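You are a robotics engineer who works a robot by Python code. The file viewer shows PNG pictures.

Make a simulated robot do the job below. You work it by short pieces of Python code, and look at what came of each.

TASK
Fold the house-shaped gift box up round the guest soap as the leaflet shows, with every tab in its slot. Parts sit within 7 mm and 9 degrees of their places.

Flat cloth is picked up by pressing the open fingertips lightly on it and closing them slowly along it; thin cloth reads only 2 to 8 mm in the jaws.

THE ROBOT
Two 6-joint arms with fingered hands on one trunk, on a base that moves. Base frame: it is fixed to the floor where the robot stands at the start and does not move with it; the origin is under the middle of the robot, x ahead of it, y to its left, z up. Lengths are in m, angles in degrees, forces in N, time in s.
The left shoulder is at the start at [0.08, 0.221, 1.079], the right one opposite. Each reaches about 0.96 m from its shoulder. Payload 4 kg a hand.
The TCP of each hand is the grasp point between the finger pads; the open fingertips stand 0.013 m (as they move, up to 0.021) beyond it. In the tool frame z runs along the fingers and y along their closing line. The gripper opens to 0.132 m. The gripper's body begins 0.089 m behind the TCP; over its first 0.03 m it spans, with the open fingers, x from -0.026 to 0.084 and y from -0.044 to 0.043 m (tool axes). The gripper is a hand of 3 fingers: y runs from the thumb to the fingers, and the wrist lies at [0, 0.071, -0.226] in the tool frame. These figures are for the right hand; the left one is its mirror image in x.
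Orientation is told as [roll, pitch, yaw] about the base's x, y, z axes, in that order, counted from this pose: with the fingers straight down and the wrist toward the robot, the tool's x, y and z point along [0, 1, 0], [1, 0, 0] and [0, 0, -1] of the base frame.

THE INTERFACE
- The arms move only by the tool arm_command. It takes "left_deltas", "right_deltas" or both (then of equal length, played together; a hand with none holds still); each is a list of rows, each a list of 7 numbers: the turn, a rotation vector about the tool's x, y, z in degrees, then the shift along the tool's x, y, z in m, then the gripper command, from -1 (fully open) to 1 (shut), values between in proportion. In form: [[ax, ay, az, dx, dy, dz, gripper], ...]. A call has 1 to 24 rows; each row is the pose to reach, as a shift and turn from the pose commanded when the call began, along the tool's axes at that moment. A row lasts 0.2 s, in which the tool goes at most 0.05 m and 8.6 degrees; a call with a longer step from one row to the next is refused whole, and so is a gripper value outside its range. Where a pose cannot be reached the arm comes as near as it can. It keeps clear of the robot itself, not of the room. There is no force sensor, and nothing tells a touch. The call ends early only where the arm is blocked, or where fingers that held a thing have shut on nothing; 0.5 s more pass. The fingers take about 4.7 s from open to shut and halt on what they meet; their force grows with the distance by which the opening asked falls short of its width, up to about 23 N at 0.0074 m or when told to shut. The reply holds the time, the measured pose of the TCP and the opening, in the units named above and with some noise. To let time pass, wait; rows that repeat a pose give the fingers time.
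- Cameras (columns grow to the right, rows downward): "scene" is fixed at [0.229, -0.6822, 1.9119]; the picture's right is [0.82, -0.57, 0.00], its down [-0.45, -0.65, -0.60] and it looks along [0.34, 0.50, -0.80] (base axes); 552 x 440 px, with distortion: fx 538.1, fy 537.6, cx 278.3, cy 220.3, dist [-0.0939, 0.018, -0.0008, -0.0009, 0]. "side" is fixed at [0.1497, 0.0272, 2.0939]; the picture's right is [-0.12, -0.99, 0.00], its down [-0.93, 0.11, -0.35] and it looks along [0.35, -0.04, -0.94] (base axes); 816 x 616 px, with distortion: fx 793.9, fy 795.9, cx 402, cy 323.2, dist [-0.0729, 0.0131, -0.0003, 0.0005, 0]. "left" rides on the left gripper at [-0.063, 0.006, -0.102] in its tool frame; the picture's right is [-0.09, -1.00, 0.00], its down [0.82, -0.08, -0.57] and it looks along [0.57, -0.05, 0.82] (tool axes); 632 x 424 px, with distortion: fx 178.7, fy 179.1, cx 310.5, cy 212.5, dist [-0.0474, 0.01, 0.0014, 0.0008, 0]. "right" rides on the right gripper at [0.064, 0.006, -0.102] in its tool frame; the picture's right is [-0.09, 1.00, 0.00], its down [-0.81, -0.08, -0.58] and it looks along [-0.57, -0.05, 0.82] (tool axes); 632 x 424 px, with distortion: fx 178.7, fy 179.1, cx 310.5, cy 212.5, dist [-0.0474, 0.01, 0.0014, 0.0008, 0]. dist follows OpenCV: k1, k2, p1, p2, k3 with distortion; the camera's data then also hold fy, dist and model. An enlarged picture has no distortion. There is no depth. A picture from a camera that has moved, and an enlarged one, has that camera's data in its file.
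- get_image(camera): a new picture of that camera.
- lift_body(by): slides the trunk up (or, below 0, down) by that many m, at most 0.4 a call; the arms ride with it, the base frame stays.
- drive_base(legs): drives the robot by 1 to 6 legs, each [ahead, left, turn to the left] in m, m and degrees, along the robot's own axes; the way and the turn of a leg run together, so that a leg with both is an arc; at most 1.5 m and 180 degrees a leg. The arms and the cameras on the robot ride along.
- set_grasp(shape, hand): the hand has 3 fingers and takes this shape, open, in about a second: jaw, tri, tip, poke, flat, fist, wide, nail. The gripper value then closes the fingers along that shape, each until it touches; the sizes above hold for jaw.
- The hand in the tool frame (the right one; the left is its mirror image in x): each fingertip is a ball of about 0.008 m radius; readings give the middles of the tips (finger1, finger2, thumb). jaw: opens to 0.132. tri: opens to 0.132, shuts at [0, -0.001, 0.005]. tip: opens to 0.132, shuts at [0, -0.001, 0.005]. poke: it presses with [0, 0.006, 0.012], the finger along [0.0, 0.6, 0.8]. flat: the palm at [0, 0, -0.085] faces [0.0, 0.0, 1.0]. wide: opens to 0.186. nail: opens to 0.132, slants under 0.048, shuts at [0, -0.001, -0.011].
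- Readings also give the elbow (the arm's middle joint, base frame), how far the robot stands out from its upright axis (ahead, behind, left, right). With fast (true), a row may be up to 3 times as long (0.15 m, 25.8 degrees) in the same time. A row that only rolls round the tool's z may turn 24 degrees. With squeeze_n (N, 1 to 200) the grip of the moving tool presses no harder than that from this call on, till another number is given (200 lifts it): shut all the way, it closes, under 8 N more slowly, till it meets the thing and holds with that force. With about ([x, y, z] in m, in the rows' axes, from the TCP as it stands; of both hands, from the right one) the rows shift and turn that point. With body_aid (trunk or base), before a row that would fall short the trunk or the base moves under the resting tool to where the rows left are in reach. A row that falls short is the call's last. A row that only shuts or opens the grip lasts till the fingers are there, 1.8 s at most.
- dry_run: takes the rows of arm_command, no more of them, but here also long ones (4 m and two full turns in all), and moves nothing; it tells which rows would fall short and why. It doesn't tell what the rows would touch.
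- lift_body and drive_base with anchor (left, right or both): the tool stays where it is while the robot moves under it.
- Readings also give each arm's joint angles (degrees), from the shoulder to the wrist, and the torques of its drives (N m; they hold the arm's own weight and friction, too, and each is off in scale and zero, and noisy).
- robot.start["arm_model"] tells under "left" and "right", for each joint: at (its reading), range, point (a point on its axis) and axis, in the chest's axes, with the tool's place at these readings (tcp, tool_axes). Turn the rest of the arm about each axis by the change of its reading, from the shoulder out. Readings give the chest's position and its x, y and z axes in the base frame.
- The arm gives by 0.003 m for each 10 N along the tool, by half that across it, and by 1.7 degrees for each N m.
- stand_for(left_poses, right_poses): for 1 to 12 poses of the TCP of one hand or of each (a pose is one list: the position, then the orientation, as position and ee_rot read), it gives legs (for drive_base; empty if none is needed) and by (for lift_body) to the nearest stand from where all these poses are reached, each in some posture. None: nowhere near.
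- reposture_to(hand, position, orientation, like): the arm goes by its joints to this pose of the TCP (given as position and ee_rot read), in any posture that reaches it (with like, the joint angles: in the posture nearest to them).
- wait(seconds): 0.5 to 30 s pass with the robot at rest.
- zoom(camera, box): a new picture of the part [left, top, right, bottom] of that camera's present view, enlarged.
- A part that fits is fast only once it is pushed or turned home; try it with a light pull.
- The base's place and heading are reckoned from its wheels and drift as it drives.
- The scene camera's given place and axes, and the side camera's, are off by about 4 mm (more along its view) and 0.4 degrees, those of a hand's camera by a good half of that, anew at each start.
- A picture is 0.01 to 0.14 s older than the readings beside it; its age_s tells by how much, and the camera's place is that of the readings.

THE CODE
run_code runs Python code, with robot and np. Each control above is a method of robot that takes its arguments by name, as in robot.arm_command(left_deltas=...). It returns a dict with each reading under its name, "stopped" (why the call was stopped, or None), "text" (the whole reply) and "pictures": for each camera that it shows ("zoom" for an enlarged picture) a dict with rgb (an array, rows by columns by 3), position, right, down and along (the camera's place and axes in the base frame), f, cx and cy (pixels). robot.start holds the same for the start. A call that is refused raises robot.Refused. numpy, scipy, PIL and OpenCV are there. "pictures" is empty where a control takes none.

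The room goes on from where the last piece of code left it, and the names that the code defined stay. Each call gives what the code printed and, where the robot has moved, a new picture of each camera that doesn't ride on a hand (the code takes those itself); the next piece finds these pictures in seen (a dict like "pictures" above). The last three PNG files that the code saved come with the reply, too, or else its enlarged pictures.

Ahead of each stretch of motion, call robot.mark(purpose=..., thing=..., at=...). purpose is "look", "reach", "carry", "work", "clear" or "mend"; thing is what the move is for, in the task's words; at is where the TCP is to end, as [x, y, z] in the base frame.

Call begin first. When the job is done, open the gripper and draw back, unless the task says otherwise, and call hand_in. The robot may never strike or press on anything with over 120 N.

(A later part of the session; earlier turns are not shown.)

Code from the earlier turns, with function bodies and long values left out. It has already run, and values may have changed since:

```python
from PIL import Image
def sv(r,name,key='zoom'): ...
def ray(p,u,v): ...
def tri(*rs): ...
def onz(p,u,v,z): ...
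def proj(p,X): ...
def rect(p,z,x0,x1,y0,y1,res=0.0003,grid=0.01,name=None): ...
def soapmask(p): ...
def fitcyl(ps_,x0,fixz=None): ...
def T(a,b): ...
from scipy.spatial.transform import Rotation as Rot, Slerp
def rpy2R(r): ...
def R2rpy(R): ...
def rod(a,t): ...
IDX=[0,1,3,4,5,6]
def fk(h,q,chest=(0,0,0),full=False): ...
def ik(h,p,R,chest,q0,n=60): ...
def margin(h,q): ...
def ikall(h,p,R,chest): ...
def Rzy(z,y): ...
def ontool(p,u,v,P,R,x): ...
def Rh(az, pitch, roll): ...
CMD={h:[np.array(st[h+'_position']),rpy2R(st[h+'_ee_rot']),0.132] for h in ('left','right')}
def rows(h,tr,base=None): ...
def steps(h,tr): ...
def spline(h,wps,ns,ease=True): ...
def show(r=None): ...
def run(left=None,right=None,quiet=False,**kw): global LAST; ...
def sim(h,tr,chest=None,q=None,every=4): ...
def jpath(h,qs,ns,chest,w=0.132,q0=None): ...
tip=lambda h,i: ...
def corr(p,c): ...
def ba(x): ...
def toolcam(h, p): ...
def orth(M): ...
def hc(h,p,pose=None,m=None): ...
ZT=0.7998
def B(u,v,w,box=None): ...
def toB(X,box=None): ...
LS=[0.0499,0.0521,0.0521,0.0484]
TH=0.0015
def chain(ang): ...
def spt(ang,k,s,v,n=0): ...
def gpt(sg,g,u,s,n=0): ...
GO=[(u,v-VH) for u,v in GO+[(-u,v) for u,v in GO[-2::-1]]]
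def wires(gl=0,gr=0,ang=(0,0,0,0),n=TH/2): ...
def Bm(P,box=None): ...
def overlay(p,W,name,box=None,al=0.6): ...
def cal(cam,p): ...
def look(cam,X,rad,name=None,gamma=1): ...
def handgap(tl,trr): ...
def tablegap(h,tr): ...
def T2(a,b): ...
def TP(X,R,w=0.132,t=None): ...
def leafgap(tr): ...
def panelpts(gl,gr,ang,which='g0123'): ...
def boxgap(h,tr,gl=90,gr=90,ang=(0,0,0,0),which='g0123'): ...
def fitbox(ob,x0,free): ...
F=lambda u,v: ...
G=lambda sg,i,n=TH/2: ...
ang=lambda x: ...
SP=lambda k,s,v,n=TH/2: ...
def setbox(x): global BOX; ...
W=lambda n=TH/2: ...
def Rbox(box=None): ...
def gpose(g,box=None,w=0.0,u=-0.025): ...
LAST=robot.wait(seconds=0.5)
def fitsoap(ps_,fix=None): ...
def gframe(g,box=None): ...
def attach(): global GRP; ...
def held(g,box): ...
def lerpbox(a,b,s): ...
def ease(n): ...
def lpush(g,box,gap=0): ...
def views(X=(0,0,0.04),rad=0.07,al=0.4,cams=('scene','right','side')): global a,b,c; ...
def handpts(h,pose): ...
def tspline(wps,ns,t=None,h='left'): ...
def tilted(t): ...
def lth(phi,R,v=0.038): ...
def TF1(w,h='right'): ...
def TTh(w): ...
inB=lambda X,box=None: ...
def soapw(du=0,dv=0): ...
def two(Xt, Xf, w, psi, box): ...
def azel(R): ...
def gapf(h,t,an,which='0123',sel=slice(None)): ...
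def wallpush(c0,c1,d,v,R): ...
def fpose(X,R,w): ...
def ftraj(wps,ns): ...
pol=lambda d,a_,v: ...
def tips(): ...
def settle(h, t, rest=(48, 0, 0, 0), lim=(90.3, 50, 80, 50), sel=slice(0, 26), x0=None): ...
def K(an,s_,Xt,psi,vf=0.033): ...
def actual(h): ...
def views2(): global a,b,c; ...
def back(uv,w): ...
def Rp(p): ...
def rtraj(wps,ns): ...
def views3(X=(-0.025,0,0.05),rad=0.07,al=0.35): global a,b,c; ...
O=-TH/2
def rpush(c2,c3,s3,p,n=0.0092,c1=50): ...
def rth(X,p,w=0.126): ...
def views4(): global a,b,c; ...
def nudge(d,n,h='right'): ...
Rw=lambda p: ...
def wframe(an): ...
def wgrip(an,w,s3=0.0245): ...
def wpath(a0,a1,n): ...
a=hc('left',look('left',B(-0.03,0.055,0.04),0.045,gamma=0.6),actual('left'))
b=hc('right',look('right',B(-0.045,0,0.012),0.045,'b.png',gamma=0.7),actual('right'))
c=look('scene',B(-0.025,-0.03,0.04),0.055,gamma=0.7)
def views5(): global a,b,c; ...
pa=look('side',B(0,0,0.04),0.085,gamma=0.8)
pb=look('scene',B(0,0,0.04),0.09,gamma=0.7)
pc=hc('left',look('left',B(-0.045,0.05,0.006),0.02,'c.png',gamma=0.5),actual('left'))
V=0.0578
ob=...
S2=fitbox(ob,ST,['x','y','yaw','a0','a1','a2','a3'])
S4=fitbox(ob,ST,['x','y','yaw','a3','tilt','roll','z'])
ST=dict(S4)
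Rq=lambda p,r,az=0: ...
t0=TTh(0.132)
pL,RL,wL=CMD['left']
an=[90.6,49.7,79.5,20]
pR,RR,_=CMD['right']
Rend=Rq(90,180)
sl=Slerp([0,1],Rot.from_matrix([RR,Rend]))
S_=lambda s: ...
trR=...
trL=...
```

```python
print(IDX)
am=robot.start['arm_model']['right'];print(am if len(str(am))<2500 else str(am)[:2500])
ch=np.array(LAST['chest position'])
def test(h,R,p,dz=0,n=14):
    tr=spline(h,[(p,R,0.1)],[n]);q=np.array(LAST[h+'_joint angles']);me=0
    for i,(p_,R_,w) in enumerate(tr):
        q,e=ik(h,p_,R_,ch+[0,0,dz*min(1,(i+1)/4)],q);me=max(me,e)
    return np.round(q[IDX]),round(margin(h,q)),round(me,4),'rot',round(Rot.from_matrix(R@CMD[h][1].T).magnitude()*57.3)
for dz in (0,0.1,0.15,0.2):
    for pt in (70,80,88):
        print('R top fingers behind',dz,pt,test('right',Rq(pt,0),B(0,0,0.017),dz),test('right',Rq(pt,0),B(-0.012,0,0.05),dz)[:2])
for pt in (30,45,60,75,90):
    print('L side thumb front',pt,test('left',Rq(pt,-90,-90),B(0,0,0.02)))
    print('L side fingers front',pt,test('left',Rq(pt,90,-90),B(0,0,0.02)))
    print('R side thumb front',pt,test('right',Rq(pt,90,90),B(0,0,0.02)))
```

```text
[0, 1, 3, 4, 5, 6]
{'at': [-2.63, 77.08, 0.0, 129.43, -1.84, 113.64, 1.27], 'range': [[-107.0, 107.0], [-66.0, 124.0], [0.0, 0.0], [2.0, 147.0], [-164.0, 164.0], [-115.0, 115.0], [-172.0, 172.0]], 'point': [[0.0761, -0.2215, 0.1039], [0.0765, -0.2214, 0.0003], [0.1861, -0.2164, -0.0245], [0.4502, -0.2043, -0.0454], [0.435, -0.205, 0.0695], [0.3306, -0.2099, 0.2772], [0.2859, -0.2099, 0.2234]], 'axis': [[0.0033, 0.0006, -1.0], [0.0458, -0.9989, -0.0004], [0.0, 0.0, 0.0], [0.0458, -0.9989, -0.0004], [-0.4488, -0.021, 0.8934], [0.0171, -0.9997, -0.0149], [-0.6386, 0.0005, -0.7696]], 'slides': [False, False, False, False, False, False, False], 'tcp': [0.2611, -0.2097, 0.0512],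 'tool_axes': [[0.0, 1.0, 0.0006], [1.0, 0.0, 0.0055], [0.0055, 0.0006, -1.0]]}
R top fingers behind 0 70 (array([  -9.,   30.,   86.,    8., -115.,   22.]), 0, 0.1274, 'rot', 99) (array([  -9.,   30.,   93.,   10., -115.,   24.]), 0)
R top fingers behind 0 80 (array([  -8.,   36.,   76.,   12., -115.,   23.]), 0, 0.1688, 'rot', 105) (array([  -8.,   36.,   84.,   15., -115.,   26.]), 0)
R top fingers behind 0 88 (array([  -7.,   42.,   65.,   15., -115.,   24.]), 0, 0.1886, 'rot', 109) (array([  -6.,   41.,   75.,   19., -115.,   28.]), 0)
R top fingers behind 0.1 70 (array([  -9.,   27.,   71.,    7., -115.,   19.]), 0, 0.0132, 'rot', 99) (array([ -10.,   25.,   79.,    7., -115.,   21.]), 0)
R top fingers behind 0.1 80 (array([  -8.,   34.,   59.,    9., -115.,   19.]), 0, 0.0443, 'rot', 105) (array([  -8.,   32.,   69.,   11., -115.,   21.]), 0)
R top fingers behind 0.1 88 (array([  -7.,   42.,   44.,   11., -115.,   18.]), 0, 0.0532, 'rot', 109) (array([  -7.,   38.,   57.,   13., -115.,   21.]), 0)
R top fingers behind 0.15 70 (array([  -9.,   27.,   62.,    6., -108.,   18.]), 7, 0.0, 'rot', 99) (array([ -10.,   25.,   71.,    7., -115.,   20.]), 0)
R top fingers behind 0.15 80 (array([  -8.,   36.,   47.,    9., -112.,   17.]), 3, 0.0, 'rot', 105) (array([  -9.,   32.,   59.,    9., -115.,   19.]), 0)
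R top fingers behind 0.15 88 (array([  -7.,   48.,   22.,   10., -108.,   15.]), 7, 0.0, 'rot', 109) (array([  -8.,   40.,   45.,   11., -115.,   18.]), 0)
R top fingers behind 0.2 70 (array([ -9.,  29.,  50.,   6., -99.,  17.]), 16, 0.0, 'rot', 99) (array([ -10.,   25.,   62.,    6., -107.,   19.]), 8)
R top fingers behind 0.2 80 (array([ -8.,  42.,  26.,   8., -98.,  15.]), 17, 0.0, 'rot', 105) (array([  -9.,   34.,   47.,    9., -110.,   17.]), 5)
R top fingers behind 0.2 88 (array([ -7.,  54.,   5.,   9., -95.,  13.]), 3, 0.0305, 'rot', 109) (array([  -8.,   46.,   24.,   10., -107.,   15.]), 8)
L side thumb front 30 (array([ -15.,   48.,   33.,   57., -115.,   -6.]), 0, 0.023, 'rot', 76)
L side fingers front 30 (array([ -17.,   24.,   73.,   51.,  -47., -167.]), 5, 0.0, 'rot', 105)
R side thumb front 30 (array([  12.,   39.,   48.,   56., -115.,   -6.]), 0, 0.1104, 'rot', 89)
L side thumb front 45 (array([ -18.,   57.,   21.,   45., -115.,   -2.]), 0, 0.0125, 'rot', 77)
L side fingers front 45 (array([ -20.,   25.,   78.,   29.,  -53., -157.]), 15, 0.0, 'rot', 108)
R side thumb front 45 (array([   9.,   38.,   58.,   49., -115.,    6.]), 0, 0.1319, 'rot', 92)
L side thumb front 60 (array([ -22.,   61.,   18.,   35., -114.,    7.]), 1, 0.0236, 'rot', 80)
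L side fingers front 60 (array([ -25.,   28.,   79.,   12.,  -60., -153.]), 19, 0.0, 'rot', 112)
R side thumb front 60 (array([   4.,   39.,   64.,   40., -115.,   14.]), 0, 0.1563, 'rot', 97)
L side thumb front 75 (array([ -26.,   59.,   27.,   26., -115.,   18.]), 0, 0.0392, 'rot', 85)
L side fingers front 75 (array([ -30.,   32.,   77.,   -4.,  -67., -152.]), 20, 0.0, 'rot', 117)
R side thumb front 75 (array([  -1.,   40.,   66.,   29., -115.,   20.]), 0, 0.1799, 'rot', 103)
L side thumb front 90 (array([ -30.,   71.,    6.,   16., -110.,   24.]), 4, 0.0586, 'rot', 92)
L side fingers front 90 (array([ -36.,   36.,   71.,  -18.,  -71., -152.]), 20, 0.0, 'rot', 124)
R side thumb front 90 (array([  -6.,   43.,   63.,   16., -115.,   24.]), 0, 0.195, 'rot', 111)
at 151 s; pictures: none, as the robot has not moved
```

```python
Rend=Rq(82,90,-90)
sl=Slerp([0,1],Rot.from_matrix([RL,Rend]));S_=lambda s:sl(s).as_matrix()
print(inB(pL))
trR=spline('right',[(pR+Rbox()@np.array([-0.02,0,0.002]),RR,0.132),(pR+Rbox()@np.array([-0.07,0.012,0.006]),RR,0.132)],[4,5])
trL=[CMD['left']]*4+spline('left',[(pL+Rbox()@np.array([0.004,0.008,0.012]),S_(0.02),0.054),(B(0.003,0.06,0.092),S_(0.36),0.097),(B(-0.011,0.022,0.092),S_(0.8),0.132),(B(-0.013,0.002,0.065),S_(0.98),0.132),(B(-0.013,0,0.042),Rend,0.132)],[3,7,8,4,3])
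print(steps('right',trR),steps('left',trL))
sim('right',trR);sim('left',trL,every=3)
print('box R',boxgap('right',trR,ang=an));print('box L',boxgap('left',trL,ang=an));print('hh',handgap(trL,trR));print('tab',tablegap('right',trR),tablegap('left',trL));print('leaf',leafgap(trL))
```

```text
[0.0107 0.0519 0.0515]
(np.float64(0.013494318142664807), np.float64(7.011438276581618e-15)) (np.float64(0.010816781862713773), np.float64(7.055492826268551))
0 [ 0.616 -0.319  0.827] [ -2. -19. 109.  70. -33.  13.] wrist [ 0.385 -0.361  0.859] elbow [ 0.043 -0.371  0.893]
4 [ 0.59  -0.314  0.829] [ -3. -23. 113.  70. -31.  12.] wrist [ 0.359 -0.356  0.861] elbow [ 0.018 -0.375  0.9  ]
8 [ 0.55  -0.298  0.833] [ -9. -29. 117.  70. -26.  13.] wrist [ 0.319 -0.339  0.864] elbow [-0.017 -0.391  0.913]
right margin 30.2 err 0.0 max dq 1.9
0 [ 0.696 -0.231  0.851] [ -13.   33.   70.   27. -100.  -62.] wrist [ 0.692 -0.055  1.009] elbow [0.358 0.021 0.967]
3 [ 0.696 -0.231  0.851] [ -13.   33.   70.   27. -100.  -62.] wrist [ 0.692 -0.055  1.009] elbow [0.358 0.021 0.967]
6 [ 0.701 -0.225  0.861] [ -12.   34.   70.   26. -101.  -63.] wrist [ 0.698 -0.05   1.02 ] elbow [0.365 0.022 0.972]
9 [ 0.699 -0.223  0.876] [ -13.   37.   70.   20. -102.  -76.] wrist [ 0.707 -0.064  1.051] elbow [0.378 0.014 0.985]
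12 [ 0.692 -0.222  0.89 ] [ -16.   39.   72.   12. -102.  -92.] wrist [ 0.705 -0.087  1.084] elbow [0.385 0.002 0.995]
15 [ 0.685 -0.226  0.892] [ -19.   40.   74.    5.  -99. -108.] wrist [ 0.692 -0.119  1.103] elbow [ 0.382 -0.013  0.997]
18 [ 0.676 -0.242  0.892] [ -24.   39.   77.   -2.  -94. -123.] wrist [ 0.668 -0.163  1.114] elbow [ 0.372 -0.034  0.994]
21 [ 0.67  -0.26   0.891] [ -29.   38.   81.   -7.  -88. -138.] wrist [ 0.636 -0.203  1.118] elbow [ 0.356 -0.051  0.988]
24 [ 0.666 -0.277  0.868] [ -33.   35.   81.  -10.  -79. -149.] wrist [ 0.607 -0.233  1.093] elbow [ 0.335 -0.059  0.975]
27 [ 0.665 -0.279  0.845] [ -33.   33.   80.  -11.  -74. -152.] wrist [ 0.6   -0.238  1.069] elbow [ 0.326 -0.057  0.968]
28 [ 0.665 -0.279  0.842] [ -33.   33.   80.  -11.  -74. -152.] wrist [ 0.6   -0.238  1.065] elbow [ 0.325 -0.057  0.967]
left margin 12.7 err 2e-05 max dq 5.6
box R [-7 -6 -5  1  9 20 33 44 50]
box L [-5 -5 -5 -5 -3  1  5  9 13 19 24 25 26 26 26 22 17 11  7  9 15 20 21 18 16 14 11  9  8]
hh [ 50  54  59  66  75  88 101 113 122 125 128 132 132 127 121 114 107 100  94  88  82  76  68  57  47  41  36  33  31]
tab [ 5  6  9 14 21 31 42 53 59] [10 10 10 10 12 15 19 22 25 28 32 36 38 40 41 43 45 48 52 56 60 64 63 58 53 46 39 32 29]
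leaf [ 93  93  93  93  92  91  91  91  91  92  94  96  97  98  99 104 111 120 131 143 156 165 176 182 183 181 179 176 175]
at 151 s; pictures: none, as the robot has not moved
```

```python
robot.mark(purpose='reach',thing='front wall of the gift box',at=[float(x) for x in B(-0.013,0,0.018)])
r=run(left=trL,right=trR)
pa=look('side',B(0,0,0.04),0.085,gamma=0.8);pb=look('scene',B(0,0,0.04),0.10,gamma=0.7)
ST['a3']=22
pc=hc('right',look('right',B(-0.045,0,0.03),0.06,gamma=0.7),actual('right'))
overlay(pa,W(O),'a.png',al=0.3);overlay(pb,W(O),'b.png',al=0.3);overlay(pc,W(O),'c.png',al=0.3)
tips()
```

```text
left p [ 0.6662 -0.2785  0.8416] err mm [ 0.9  0.8 -0.2] rot err [0.  0.  0.1] w 0.1307 
   q [-33.5, 32.6, 0.0, 80.9, -11.0, -74.2, -152.1] tq [1.29, 18.48, -0.26, 7.64, -0.21, 0.56, 0.2] 
   tips [[-0.012, 0.0731, 0.0053], [0.0116, 0.0742, 0.0044], [0.0, -0.0751, 0.0041]]
right p [ 0.5503 -0.2987  0.8323] err mm [ 0.5 -1.1 -0.3] rot err [-0.   0.1 -0.1] w 0.1317 
   q [-9.0, -29.1, 0.0, 117.6, 68.9, -25.4, 14.0] tq [0.51, -0.71, -0.68, 7.43, 0.06, 0.25, 0.04] 
   tips [[0.0121, 0.0744, 0.0066], [-0.0118, 0.0746, 0.005], [-0.0006, -0.0747, 0.004]]
t 158.0 chest [0.0518, -0.1481, 1.2602] stopped None
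left [array([-86.1,  11.1,  35.1]), array([-87.2, -12.1,  39.3]), array([62.1, -0.6, 37.9])]
right [array([-114.8, -105.2,   57. ]), array([-118.4, -109.6,   33.7]), array([-123.3,   39.3,   18.9])]
at 158 s; pictures: scene, side, a.png, b.png, c.png
```

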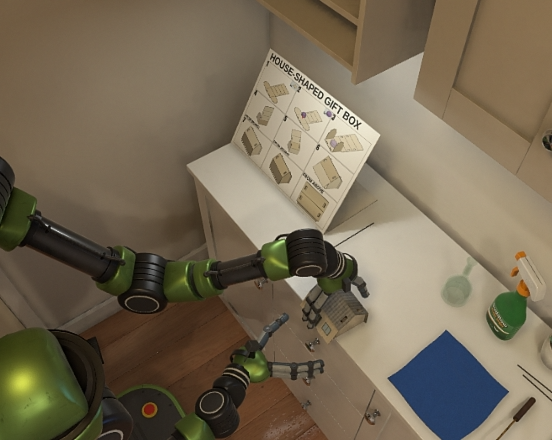

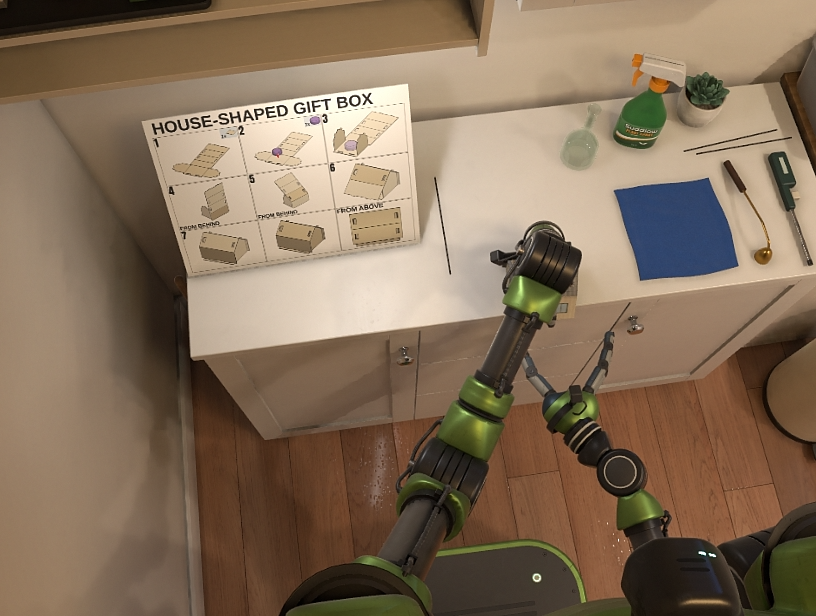

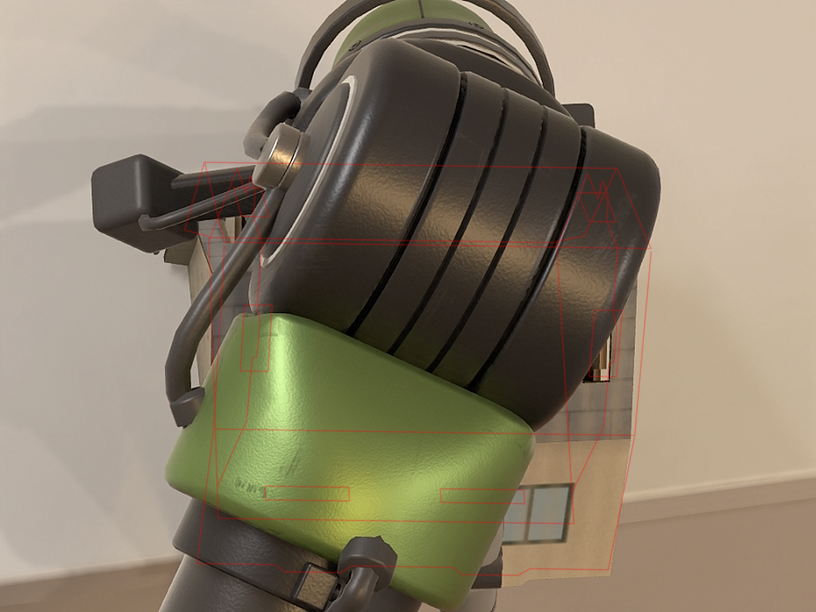

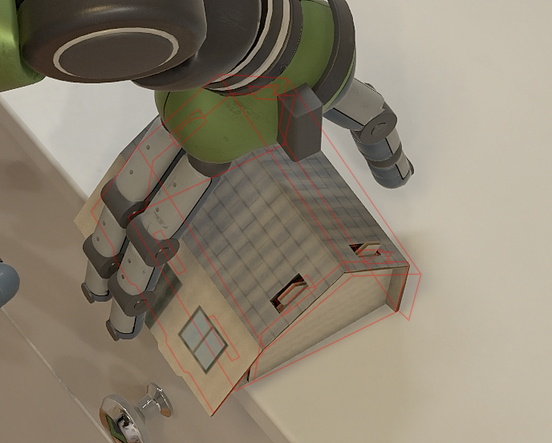

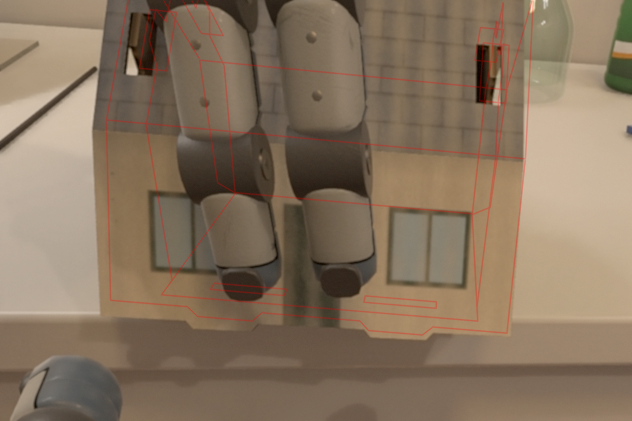

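```python
ob=[(pa,SP(3,0,-V,0),629,438),(pa,SP(3,LS[3],-V,O),610,575),
(pb,SP(2,0,-V),344,273),(pb,SP(3,0,-V),262,350),(pb,SP(3,LS[3],V,O),74,221),(pb,SP(3,LS[3],-V,0),213,416),(pb,SP(1,0,-V,0),409,263),(pb,SP(0,0,-V,0),397,311),(pb,F(-0.0481,-0.0504),248,382),
(pc,SP(3,0,V,O),93,129),(pc,SP(3,0,-V,O),523,158),(pc,SP(3,LS[3],V,O),101,316),(pc,SP(3,LS[3],-V,O),510,336)]
S2=fitbox(ob,ST,['x','y','yaw','a0','a1','a2','a3'])
S3=fitbox(ob,ST,['x','y','yaw','a3'])
ST=S3;setbox(ST);print(chain(ang(ST))[0]);tips();print(inB(CMD['left'][0]))
pd=hc('left',look('left',B(-0.02,0.05,0.03),0.06,gamma=0.6),actual('left'));overlay(pd,W(O),'a.png',al=0.25)
pe=look('scene',B(-0.03,-0.05,0.03),0.045,'b.png',gamma=0.6)
```

```text
{'x': 0.6785, 'y': -0.2772, 'yaw': -3.9098, 'a0': 96.1612, 'a1': 44.6687, 'a2': 77.9796, 'a3': 23.3359} res mm [ 0.6  0.4  0.3 -0.3  0.6 -0.6  0.5 -0.5 -0.1  0.1 -0.1 -0.3  0.1  0.4  3.6 -1.1 -3.1  1.7 -1.4  0.4 -0.1  0.7 -0.3  0.4 -0.1 -0.2]
{'x': 0.6745, 'y': -0.2769, 'yaw': -3.7929, 'a3': 19.7193} res mm [ 0.5 -1.3  0.7 -0.6  1.7 -1.4  2.  -1.2 -0.2 -0.1  0.  -0.5  0.8 -0.2  0.4  0.7 -6.3  3.7 -0.6  0.  -0.3  0.2 -0.5 -0.2  0.2 -1. ]
[[ 0.0396  0.0008]
 [ 0.039   0.0506]
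 [-0.0011  0.0839]
 [-0.0411  0.0505]
 [-0.0656  0.0088]]
left [array([-81.1,  13.5,  35.1]), array([-83.9,  -9.6,  39.3]), array([65.8, -9.1, 37.9])]
right [array([-118.3, -100.4,   57. ]), array([-122.2, -104.5,   33.7]), array([-116.2,   44.3,   18.9])]
[-0.0091 -0.003   0.042 ]
at 158 s; pictures: a.png, b.png
```

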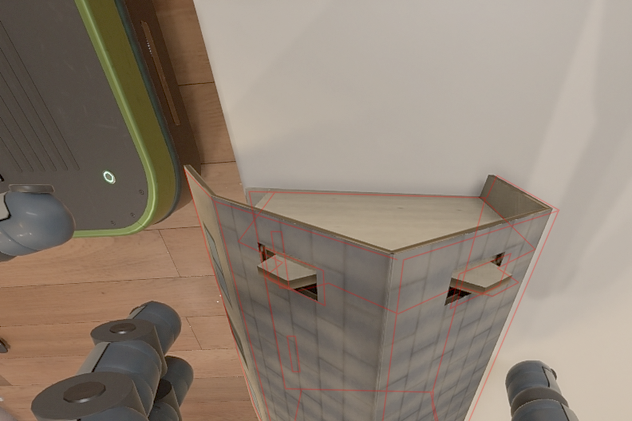

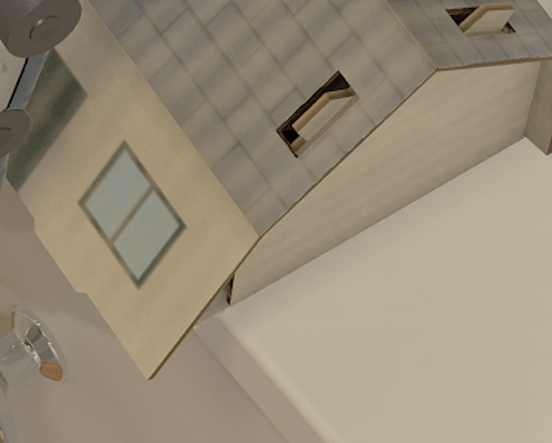

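```python
ST['x']=0.6737;setbox(ST)
Rend=Rq(84,90,-90)
pin=lambda w,du=0,z=0.0175:[B(0.041-w/2+du,0,z),Rend,w]
trL=spline('left',[(B(-0.012,-0.001,0.024),Rend,0.119),tuple(pin(0.106)),tuple(pin(0.084,-0.002))],[3,3,6])
trL+= [trL[-1]]*2
print(boxgap('left',trL,ang=ang(ST)),tablegap('left',trL),handgap(trL,[CMD['right']]),[round(t[2],3) for t in trL])
robot.mark(purpose='work',thing='front wall of the gift box',at=[float(x) for x in trL[-1][0]])
r=run(left=trL,squeeze_n=10)
def views6():
    global a,b,c
    a=hc('left',look('left',B(-0.02,0.05,0.025),0.05,'a.png',gamma=0.6),actual('left'))
    b=hc('right',look('right',B(-0.045,0,0.015),0.045,'b.png',gamma=0.7),actual('right'))
    c=look('scene',B(-0.025,-0.045,0.03),0.05,'c.png',gamma=0.6)
views6();tips()
```

```text
[10  6  2  0 -2 -2 -3 -5 -6 -6 -6 -6 -6 -6] [26 19 13  9  6  5  5  5  5  5  5  4  4  4] [30 30 31 33 33 33 34 36 39 41 44 45 45 45] [np.float64(0.13), np.float64(0.126), np.float64(0.121), np.float64(0.116), np.float64(0.111), np.float64(0.106), np.float64(0.102), np.float64(0.098), np.float64(0.093), np.float64(0.089), np.float64(0.086), np.float64(0.084), np.float64(0.084), np.float64(0.084)]
left p [ 0.6721 -0.2785  0.8162] err mm [ 1.4 -1.8 -1.1] rot err [ 0.1 -0.3  0.3] w 0.0907 
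   q [-34.3, 32.8, 0.0, 76.5, -16.1, -71.8, -147.1] tq [1.42, 19.3, -0.09, 8.41, -0.23, 0.51, 0.18] 
   tips [[-0.0121, 0.0519, 0.0058], [0.0117, 0.0511, 0.0062], [-0.0008, -0.0511, 0.0049]]
right p [ 0.5503 -0.2988  0.8323] err mm [ 0.5 -1.2 -0.3] rot err [-0.   0.1 -0.1] w 0.1317 
   q [-9.0, -29.2, 0.0, 117.6, 68.9, -25.4, 14.0] tq [0.37, -0.67, -0.95, 7.51, 0.04, 0.3, 0.05] 
   tips [[0.0121, 0.0744, 0.0066], [-0.0118, 0.0746, 0.005], [-0.0006, -0.0747, 0.004]]
t 161.2 chest [0.0519, -0.1482, 1.2602] stopped None
left [array([-54.9,  11.4,  10.5]), array([-54.1, -12.3,  12.6]), array([48.1,  0.3, 12.5])]
right [array([-117.5, -100.3,   57. ]), array([-121.4, -104.5,   33.7]), array([-115.3,   44.4,   18.9])]
at 161 s; pictures: scene, side, a.png, b.png, c.png
```

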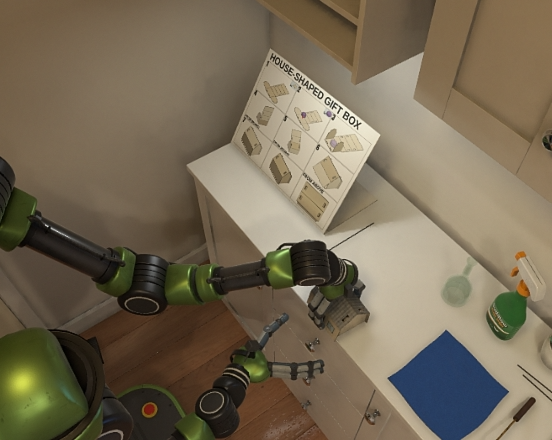

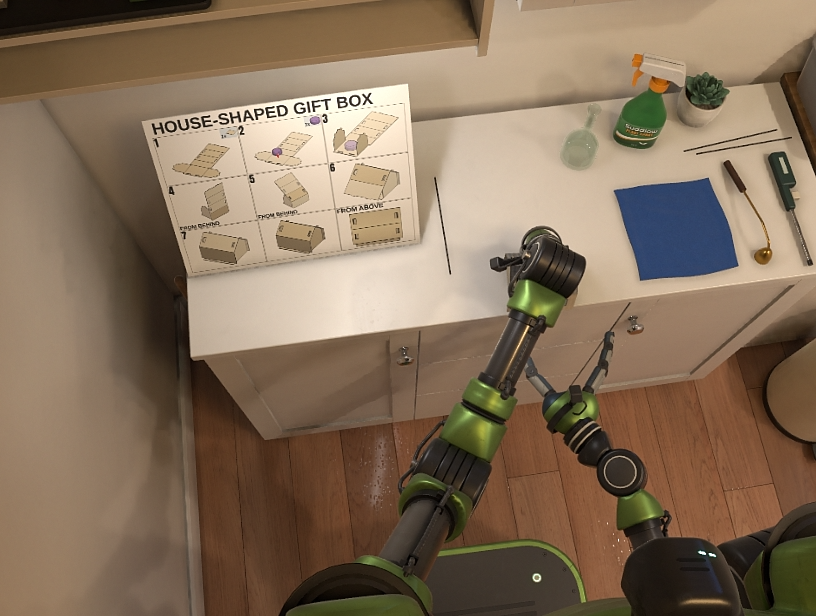

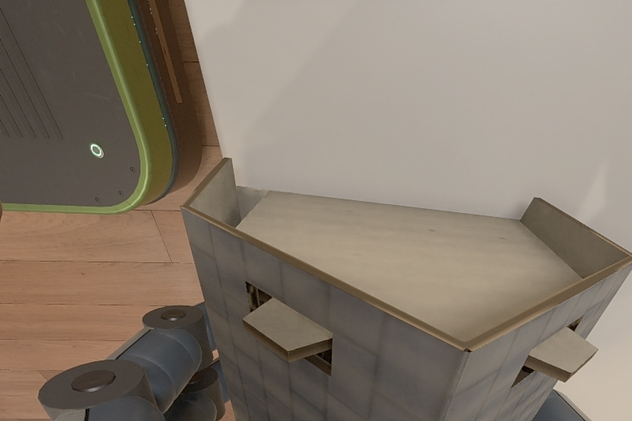

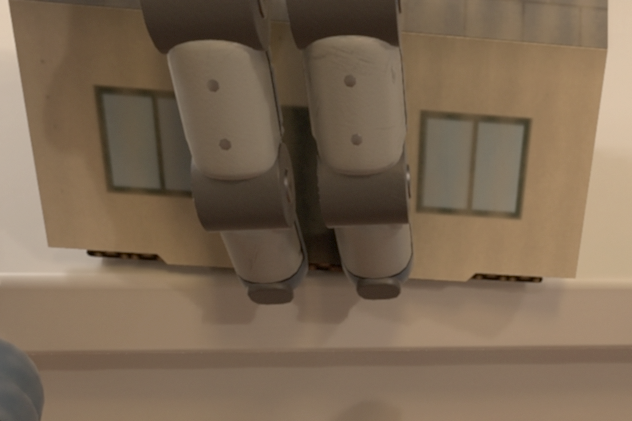

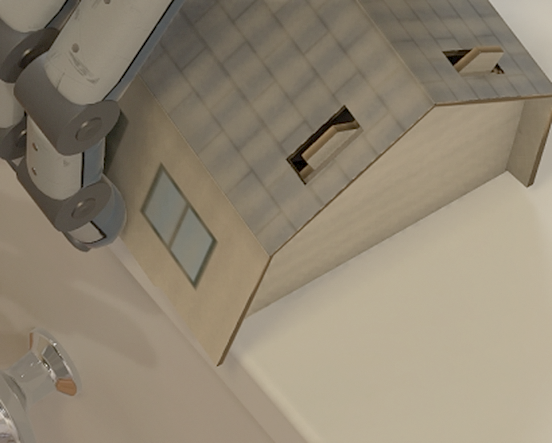

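```python
def up(p,box,name,k=3):
    im=Image.fromarray(p['rgb']).crop(box);im.resize((im.width*k,im.height*k),Image.BICUBIC).save(name)
p1=hc('right',look('right',B(-0.048,0.036,0.002),0.018,'a.png',gamma=0.6),actual('right'))
p2=hc('right',look('right',B(-0.048,-0.036,0.002),0.018,'b.png',gamma=0.6),actual('right'))
p3=hc('left',look('left',B(-0.045,0.052,0.004),0.018,'c.png',gamma=0.6),actual('left'))
```

```text
at 161 s; pictures: a.png, b.png, c.png
```

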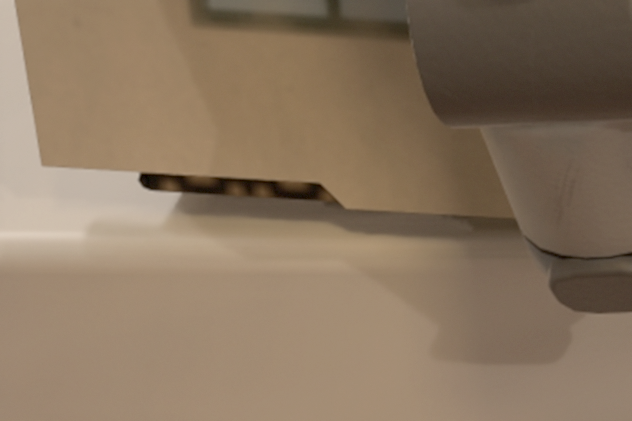

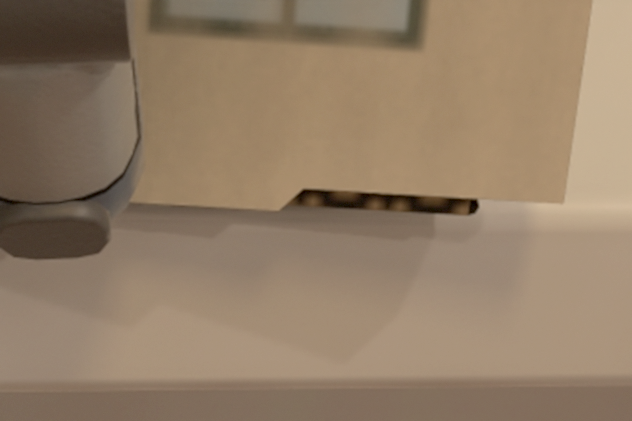

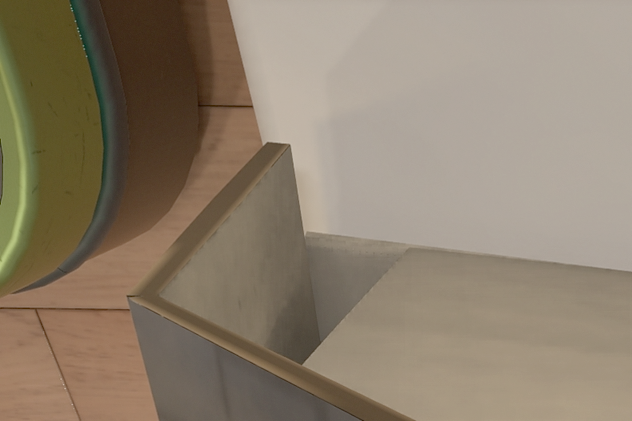

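```python
p0=CMD['left'][0]
trL=[[p0,Rend,w] for w in (0.081,0.078,0.076,0.076,0.076)]
r=run(left=trL,squeeze_n=22)
views6();tips()
```

```text
left p [ 0.6719 -0.2786  0.8162] err mm [ 1.2 -1.9 -1.1] rot err [ 0.1 -0.3  0.3] w 0.084 
   q [-34.3, 32.7, 0.0, 76.5, -16.1, -71.8, -147.1] tq [1.5, 19.64, -0.14, 8.02, -0.22, 0.48, 0.14] 
   tips [[-0.0114, 0.0513, 0.0047], [0.0116, 0.0508, 0.0045], [-0.0005, -0.0496, 0.0037]]
right p [ 0.5503 -0.2987  0.8323] err mm [ 0.5 -1.1 -0.3] rot err [-0.   0.1 -0.1] w 0.1317 
   q [-9.0, -29.1, 0.0, 117.6, 68.9, -25.4, 14.0] tq [0.55, -0.38, -0.64, 7.44, 0.07, 0.29, 0.03] 
   tips [[0.0121, 0.0744, 0.0066], [-0.0118, 0.0746, 0.005], [-0.0006, -0.0747, 0.004]]
t 162.4 chest [0.0519, -0.1482, 1.2602] stopped None
left [array([-54.3,  10.8,  11.6]), array([-53.8, -12. ,  14.2]), array([46.6,  0.1, 13.8])]
right [array([-117.5, -100.3,   57. ]), array([-121.4, -104.5,   33.7]), array([-115.3,   44.4,   18.9])]
at 162 s; pictures: scene, side, a.png, b.png, c.png
```

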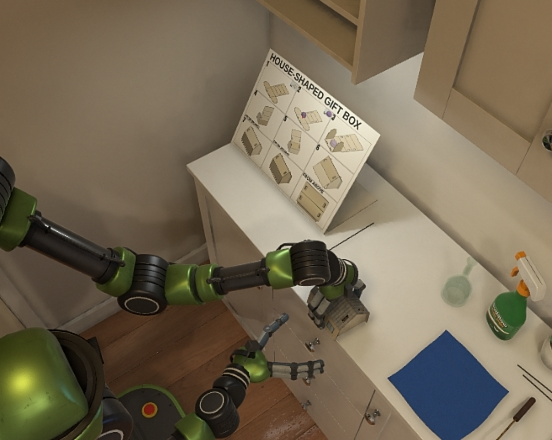

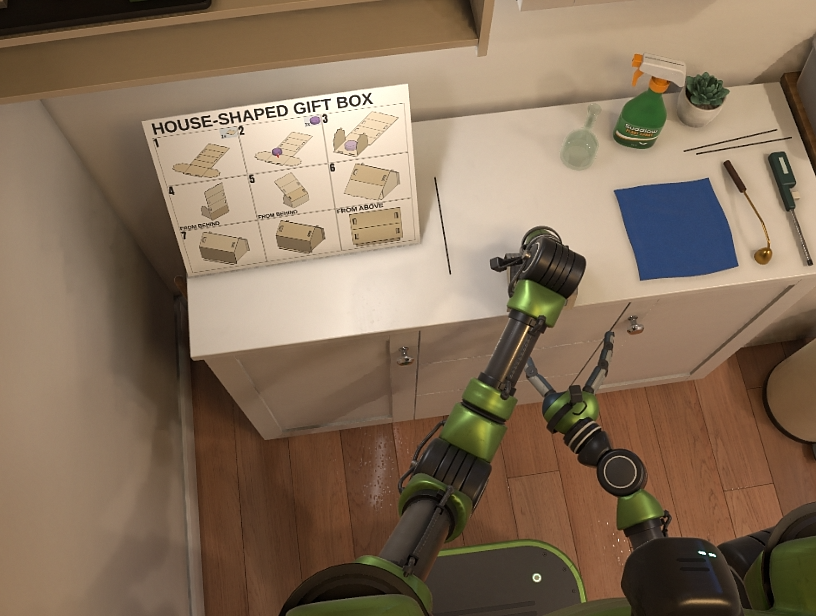

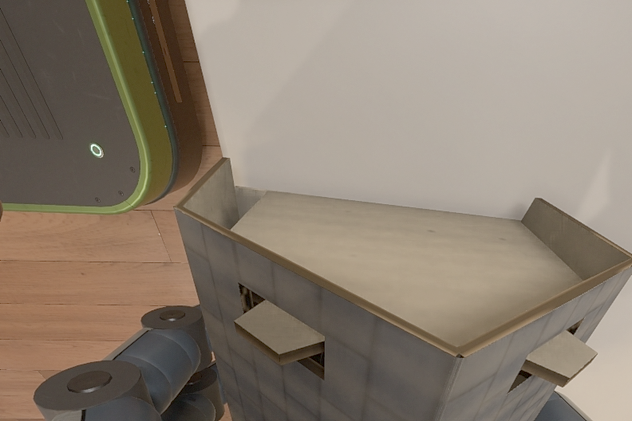

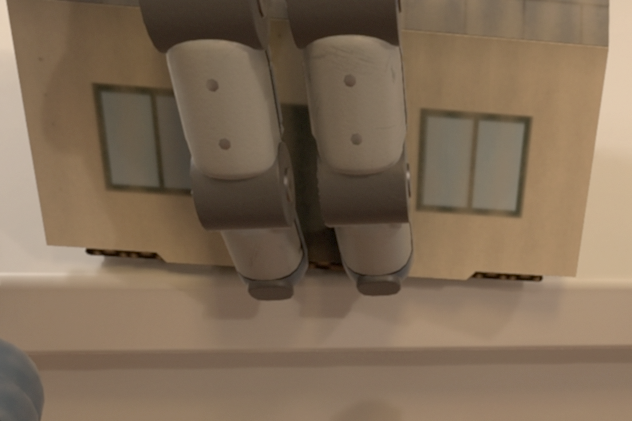

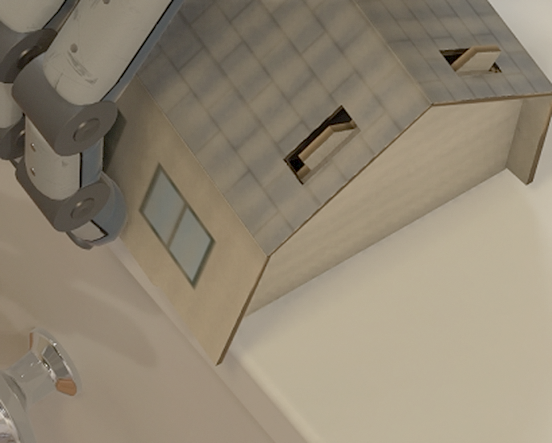

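```python
pl=hc('left',look('left',B(-0.02,0.05,0.025),0.05,gamma=0.6),actual('left'))
pr=hc('right',look('right',B(-0.045,0,0.015),0.045,gamma=0.7),actual('right'))
ps=look('scene',B(-0.025,-0.045,0.03),0.05,gamma=0.6)
ob=[(pl,SP(3,0,V,0),176,209),(pl,SP(2,0,V),458,349),(pl,SP(3,LS[3],V),229,158),(pl,F(-0.0481,0.0504),235,186),(pl,SP(0,0,V),535,198),
(pr,SP(3,LS[3],V,O),46,245),(pr,SP(3,LS[3],-V,O),577,276),(pr,SP(3,0,-V,O),608,46),
(ps,SP(2,0,-V),433,105),(ps,SP(3,0,-V),270,257),(ps,SP(3,LS[3],-V,0),220,364),(ps,SP(0,0,-V,0),528,184)]
ST['a3']=40
S2=fitbox(ob,ST,['x','y','yaw','a0','a1','a2','a3','z','tilt','roll'])
S3=fitbox(ob,ST,['x','y','yaw','a3','z','tilt','roll'])
def onz(p,u,v,z):
    d=p['along']+p['right']*(u-p['cx'])/p['f']+p['down']*(v-p['cy'])/p['f'];return p['position']+d*(z-p['position'][2])/d[2]
for nm,p,u,v in [('l',pl,184,0),('l',pl,219,155),('r',pr,10,274),('r',pr,620,282),('r low',pr,620,286),('s',ps,315,440),('s',ps,232,345),('s2',ps,300,440)]:
    X=onz(p,u,v,ZT);print(nm,np.round(X,4),np.round(inB(X),4))
sv=dict(ST);ST=S3;setbox(ST)
overlay(pl,W(TH/2),'a.png',al=0.3);overlay(pr,W(O),'b.png',al=0.3);overlay(ps,W(TH/2),'c.png',al=0.3)
print(GO)
tips()
```

```text
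{'x': 0.6744, 'y': -0.2784, 'yaw': -4.4774, 'a0': 81.5173, 'a1': 60.5174, 'a2': 74.1278, 'a3': 39.8053, 'z': 0.8046, 'tilt': 4.12, 'roll': 0.2677} res mm [-0.3 -0.8  0.5  0.3 -0.2 -0.7 -0.3 -0.6  0.4 -0.3  0.9  0.2  0.4 -0.2  0.7 -0.1 -0.2  0.3  0.3 -0.2  0.1  0.4  0.1  0.2]
{'x': 0.6757, 'y': -0.2784, 'yaw': -4.4227, 'a3': 40.1896, 'z': 0.8032, 'tilt': 0.3543, 'roll': 0.3277} res mm [-0.7 -0.8  0.3  0.4 -0.3 -0.8  0.4 -0.1  0.4 -1.2  0.7 -0.   0.4 -0.3  0.7 -0.2 -0.4  0.3  0.2 -0.2  0.1  0.2  0.8  1.2]
l [ 0.6271 -0.1887  0.7998] [-0.0524  0.0849  0.    ]
l [ 0.6267 -0.2179  0.7998] [-0.0508  0.0558  0.    ]
r [ 0.6286 -0.2078  0.7998] [-0.0496  0.066   0.    ]
r [ 0.6277 -0.3445  0.7998] [-0.0415 -0.0705  0.    ]
r low [ 0.6259 -0.3441  0.7998] [-0.0433 -0.0702  0.    ]
s [ 0.6302 -0.3574  0.7998] [-0.0381 -0.0832 -0.    ]
s [ 0.6294 -0.328   0.7998] [-0.0409 -0.0539 -0.    ]
s2 [ 0.6273 -0.3554  0.7998] [-0.0411 -0.0814  0.    ]
[(-0.0385, 0.0006999999999999992), (-0.0385, 0.0491), (-0.0249, 0.061000000000000006), (-0.0273, 0.06789999999999999), (-0.0197, 0.07419999999999999), (-0.0136, 0.07039999999999999), (0, 0.0816), (0.0136, 0.07039999999999999), (0.0197, 0.07419999999999999), (0.0273, 0.06789999999999999), (0.0249, 0.061000000000000006), (0.0385, 0.0491), (0.0385, 0.0006999999999999992)]
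left [array([-56.5,  11.6,   8.5]), array([-55.8, -11.2,  11.2]), array([44.5,  2. , 10. ])]
right [array([-118.2, -100. ,   54.8]), array([-122.2, -104.3,   31.6]), array([-117.9,   44.6,   16. ])]
at 162 s; pictures: a.png, b.png, c.png
```

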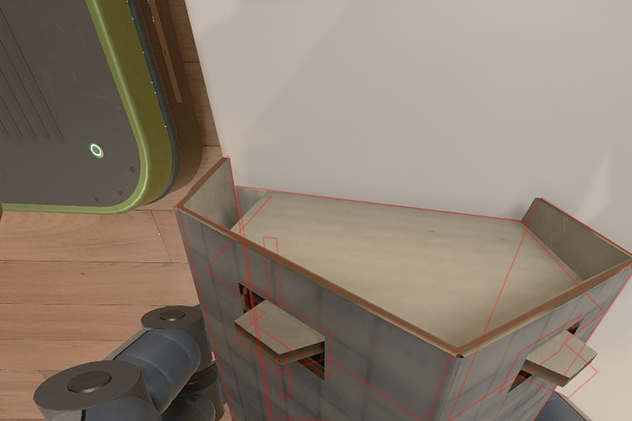

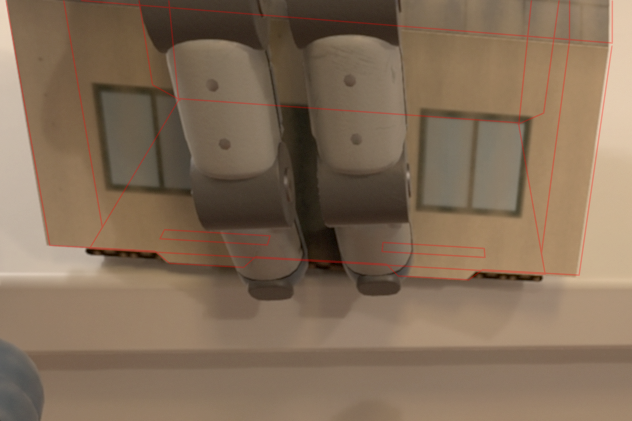

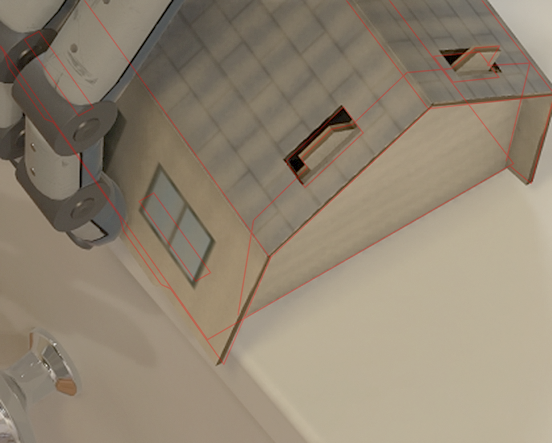

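```python
print(ST)
Rb0=rod(np.array([0,0,1.]),ST['yaw'])
SN=dict(ST);d=Rb0@np.array([-0.011,0,0]);SN.update(x=ST['x']+d[0],y=ST['y']+d[1],z=ZT,tilt=0,roll=0,a3=20);setbox(SN)
p0=CMD['left'][0];Rl0=CMD['left'][1]
trL=[[p0+Rb0@np.array([-0.011,0,-0.0017])*s_,Rl0,0.076] for s_ in ease(5)]
p1=trL[-1][0]
trL+=[[p1+Rb0@np.array([du,0,0]),Rl0,w] for du,w in [(-0.001,0.088),(-0.003,0.093),(-0.0055,0.098),(-0.008,0.103),(-0.0098,0.108),(-0.0105,0.113)]]
sav=CMD['left'];CMD['left']=trL[-1]
trL+=spline('left',[(B(-0.013,0.004,0.021),Rl0,0.122),(B(-0.012,0.058,0.03),Rq(64,90,-90),0.127)],[2,7]);CMD['left']=sav
def cp(a3,gap=0,a2=79.5,vf=-0.034,dz=0.002):
    an=[90.64,49.71,a2,a3]
    Cn=spt(an,3,LS[3],-V,0);Fc=spt(an,1,LS[1]-0.002,vf,O-0.008)
    y=(Fc-Cn)/np.linalg.norm(Fc-Cn)
    for _ in range(4):
        z=np.cross([0,1,0],y);z/=np.linalg.norm(z);Tc=Cn-0.0085*y+dz*z;y=(Fc-0.001*z-Tc);L=np.linalg.norm(y);y/=L
    w=L-0.017;R=Rzy(z,y);return [Bm(Tc-R@TTh(w)),Rbox()@R,w+gap]
for a3 in (20,30,40,50):
    t=cp(a3);print(a3,np.round(inB(t[0]),4),round(t[2],4),'thumb',np.round(inB(t[0]+t[1]@TTh(t[2])),4),'z',np.round(Rbox().T@t[1][:,2],3),'y',np.round(Rbox().T@t[1][:,1],3),tablegap('right',[t]),boxgap('right',[t],ang=[90.64,49.71,79.5,a3],which='g'),handgap([trL[-1]],[t]))
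t=cp(20);pre=[t[0]-0.012*t[1][:,2]+0.001*t[1][:,1],t[1],0.124]
trR=[CMD['right']]*12+spline('right',[(t[0]-0.075*t[1][:,2]+Rb0@np.array([0,-0.01,-0.02]),Slerp([0,1],Rot.from_matrix([CMD['right'][1],t[1]]))(0.75).as_matrix(),0.128),tuple(pre)],[12,7])
print(steps('right',trR),steps('left',trL))
sim('right',trR,every=3);sim('left',trL)
an=[90.64,49.71,79.5,20]
print('box R',boxgap('right',trR,ang=an));print('box L',boxgap('left',trL,ang=an));print('hh',handgap(trL,trR));print('tab',tablegap('right',trR),tablegap('left',trL));print('leaf',leafgap(trL))
```

```text
{'x': np.float64(0.6757470893543271), 'y': np.float64(-0.2784122522296455), 'z': np.float64(0.8032477309664846), 'yaw': np.float64(-4.42273769705436), 'tilt': np.float64(0.35432247387685456), 'roll': np.float64(0.32772557688680987), 'gl': np.float64(92.28982809728649), 'gr': np.float64(90.84931234557823), 'a0': np.float64(90.64007804828984), 'a1': np.float64(49.71459160068138), 'a2': 79.5, 'a3': np.float64(40.189576227216044)}
20 [-0.0348 -0.0468  0.0483] 0.1018 thumb [-0.0692 -0.0596  0.001 ] z [ 0.767  0.    -0.642] y [0.627 0.216 0.749] [28] [5] [50]
30 [-0.0309 -0.0468  0.0461] 0.0998 thumb [-0.0609 -0.0597 -0.0028] z [ 0.814  0.    -0.581] y [0.566 0.22  0.794] [20] [5] [47]
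40 [-0.0268 -0.0468  0.0446] 0.097 thumb [-0.0522 -0.0597 -0.0053] z [ 0.856  0.    -0.516] y [0.503 0.226 0.834] [11] [5] [42]
50 [-0.0224 -0.0468  0.0439] 0.0935 thumb [-0.0431 -0.0598 -0.0062] z [ 0.893  0.    -0.449] y [0.437 0.233 0.869] [2] [5] [37]
(np.float64(0.010674423450570934), np.float64(6.7143345740860925)) (np.float64(0.012228236344726738), np.float64(3.476608372627217))
0 [ 0.55  -0.298  0.833] [ -9. -29. 117.  70. -25.  13.] wrist [ 0.319 -0.339  0.864] elbow [-0.017 -0.393  0.914]
3 [ 0.55  -0.298  0.833] [ -9. -29. 117.  70. -25.  13.] wrist [ 0.319 -0.339  0.864] elbow [-0.017 -0.393  0.914]
6 [ 0.55  -0.298  0.833] [ -9. -29. 117.  70. -25.  13.] wrist [ 0.319 -0.339  0.864] elbow [-0.017 -0.393  0.914]
9 [ 0.55  -0.298  0.833] [ -9. -29. 117.  70. -25.  13.] wrist [ 0.319 -0.339  0.864] elbow [-0.017 -0.393  0.914]
12 [ 0.55  -0.3    0.836] [ -8. -29. 118.  64. -29.  17.] wrist [ 0.321 -0.344  0.873] elbow [-0.018 -0.389  0.914]
15 [ 0.552 -0.312  0.855] [ -0. -27. 127.  43. -52.  25.] wrist [ 0.336 -0.368  0.933] elbow [-0.007 -0.37   0.909]
18 [ 0.556 -0.321  0.868] [  1. -21. 133.  29. -76.  25.] wrist [ 0.361 -0.376  0.99 ] elbow [ 0.03  -0.367  0.897]
21 [ 0.563 -0.326  0.875] [ -1. -13. 135.  16. -96.  20.] wrist [ 0.392 -0.363  1.034] elbow [ 0.081 -0.371  0.887]
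24 [ 0.573 -0.327  0.875] [  -6.   -6.  133.    4. -109.   13.] wrist [ 0.423 -0.34   1.057] elbow [ 0.128 -0.37   0.884]
27 [ 0.596 -0.325  0.867] [  -9.   -0.  127.   -5. -115.    6.] wrist [ 0.46  -0.317  1.06 ] elbow [ 0.167 -0.363  0.886]
30 [ 0.618 -0.321  0.857] [ -12.    4.  120.  -12. -115.    1.] wrist [ 0.491 -0.296  1.054] elbow [ 0.195 -0.356  0.89 ]
right margin 0.0 err 0.00841 max dq 8.5
0 [ 0.67  -0.277  0.817] [ -34.   33.   76.  -16.  -72. -147.] wrist [ 0.601 -0.248  1.041] elbow [ 0.323 -0.06   0.966]
4 [ 0.66  -0.276  0.816] [ -35.   31.   78.  -16.  -73. -147.] wrist [ 0.591 -0.248  1.04 ] elbow [ 0.316 -0.057  0.96 ]
8 [ 0.652 -0.275  0.816] [ -35.   30.   80.  -16.  -73. -147.] wrist [ 0.583 -0.247  1.04 ] elbow [ 0.31  -0.055  0.956]
12 [ 0.651 -0.274  0.82 ] [ -35.   30.   81.  -16.  -74. -147.] wrist [ 0.582 -0.245  1.044] elbow [ 0.31  -0.054  0.956]
16 [ 0.656 -0.248  0.828] [ -28.   25.   89.   -2.  -71. -150.] wrist [ 0.591 -0.172  1.042] elbow [ 0.301 -0.019  0.938]
19 [ 0.657 -0.219  0.83 ] [ -22.   22.   92.    8.  -68. -153.] wrist [ 0.594 -0.115  1.033] elbow [0.291 0.007 0.927]
left margin 19.3 err 1e-05 max dq 4.4
box R [34 34 34 34 34 34 34 34 34 34 34 34 36 38 41 44 46 48 50 51 52 53 53 53 50 45 38 30 22 15 12]
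box L [-10  -9  -7  -7  -7  -7  -6  -5  -4  -5  -5  -4  -2   1   2   3   3   4   4   7]
hh [46 44 41 38 37 34 31 29 26 24 23 23 21 18 16 19 21 29 43 54 62 70 77 83 86 88 89 86 75 65 60]
tab [59 59 59 59 59 59 59 59 59 59 59 59 60 63 67 70 73 76 78 81 82 84 85 85 82 77 71 63 54 47 43] [ 3  4  4  3  3  3  3  3  3  3  3  4  7  9 12 14 15 17 17 18]
leaf [168 170 172 173 174 175 176 178 179 181 181 181 180 176 168 159 150 141 135 131]
at 162 s; pictures: none, as the robot has not moved
```

```python
def cp(a3,gap=0,a2=79.5,vf=-0.034,dz=0.001,sp=0):
    an=[90.64,49.71,a2,a3]
    Cn=spt(an,3,LS[3],-V,0);Fc=spt(an,1,LS[1]-0.002,vf,O-0.008)
    y=(Fc-Cn)/np.linalg.norm(Fc-Cn)
    for _ in range(4):
        z=np.cross([0,1,0],y);z/=np.linalg.norm(z);z=rod(y,sp)@z;Tc=Cn-0.0085*y+dz*z;y=(Fc-0.001*z-Tc);L=np.linalg.norm(y);y/=L
    w=L-0.017;R=Rzy(z,y);return [Bm(Tc-R@TTh(w)),Rbox()@R,w+gap]
for sp in (-10,0,10,20):
    t=cp(20,sp=sp)
    print(sp,[test('right',t[1],t[0],dz)[:2] for dz in (0,0.04,0.08)],[np.round(inB(t[0]+t[1]@(TF1(t[2])*[s,1,1]))*1e3,1) for s in (1,-1)])
```

```text
-10 [(array([ -17.,    6.,  115.,  -21., -115.,    9.]), 0), (array([ -17.,    4.,  111.,  -20., -109.,   12.]), 6), (array([ -17.,    2.,  106.,  -19., -103.,   14.]), 12)] [array([  6. , -22.5,  86. ]), array([  6.1, -45.5,  92.7])]
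0 [(array([ -11.,    5.,  118.,  -11., -115.,    1.]), 0), (array([ -11.,    3.,  114.,  -11., -109.,    2.]), 6), (array([ -11.,    1.,  109.,  -11., -102.,    4.]), 13)] [array([  4.4, -22.3,  87.4]), array([  7.7, -45.7,  91.3])]
10 [(array([  -5.,    6.,  118.,   -2., -115.,   -7.]), 0), (array([  -5.,    3.,  114.,   -2., -109.,   -7.]), 6), (array([  -5.,    1.,  109.,   -2., -102.,   -7.]), 13)] [array([  2.8, -22.5,  88.8]), array([  9.3, -45.5,  89.9])]
20 [(array([   1.,    7.,  117.,    7., -115.,  -15.]), 0), (array([   1.,    4.,  113.,    7., -110.,  -16.]), 5), (array([   1.,    2.,  108.,    7., -104.,  -17.]), 11)] [array([  1.4, -23. ,  90.2]), array([ 10.7, -45. ,  88.5])]
at 162 s; pictures: none, as the robot has not moved
```

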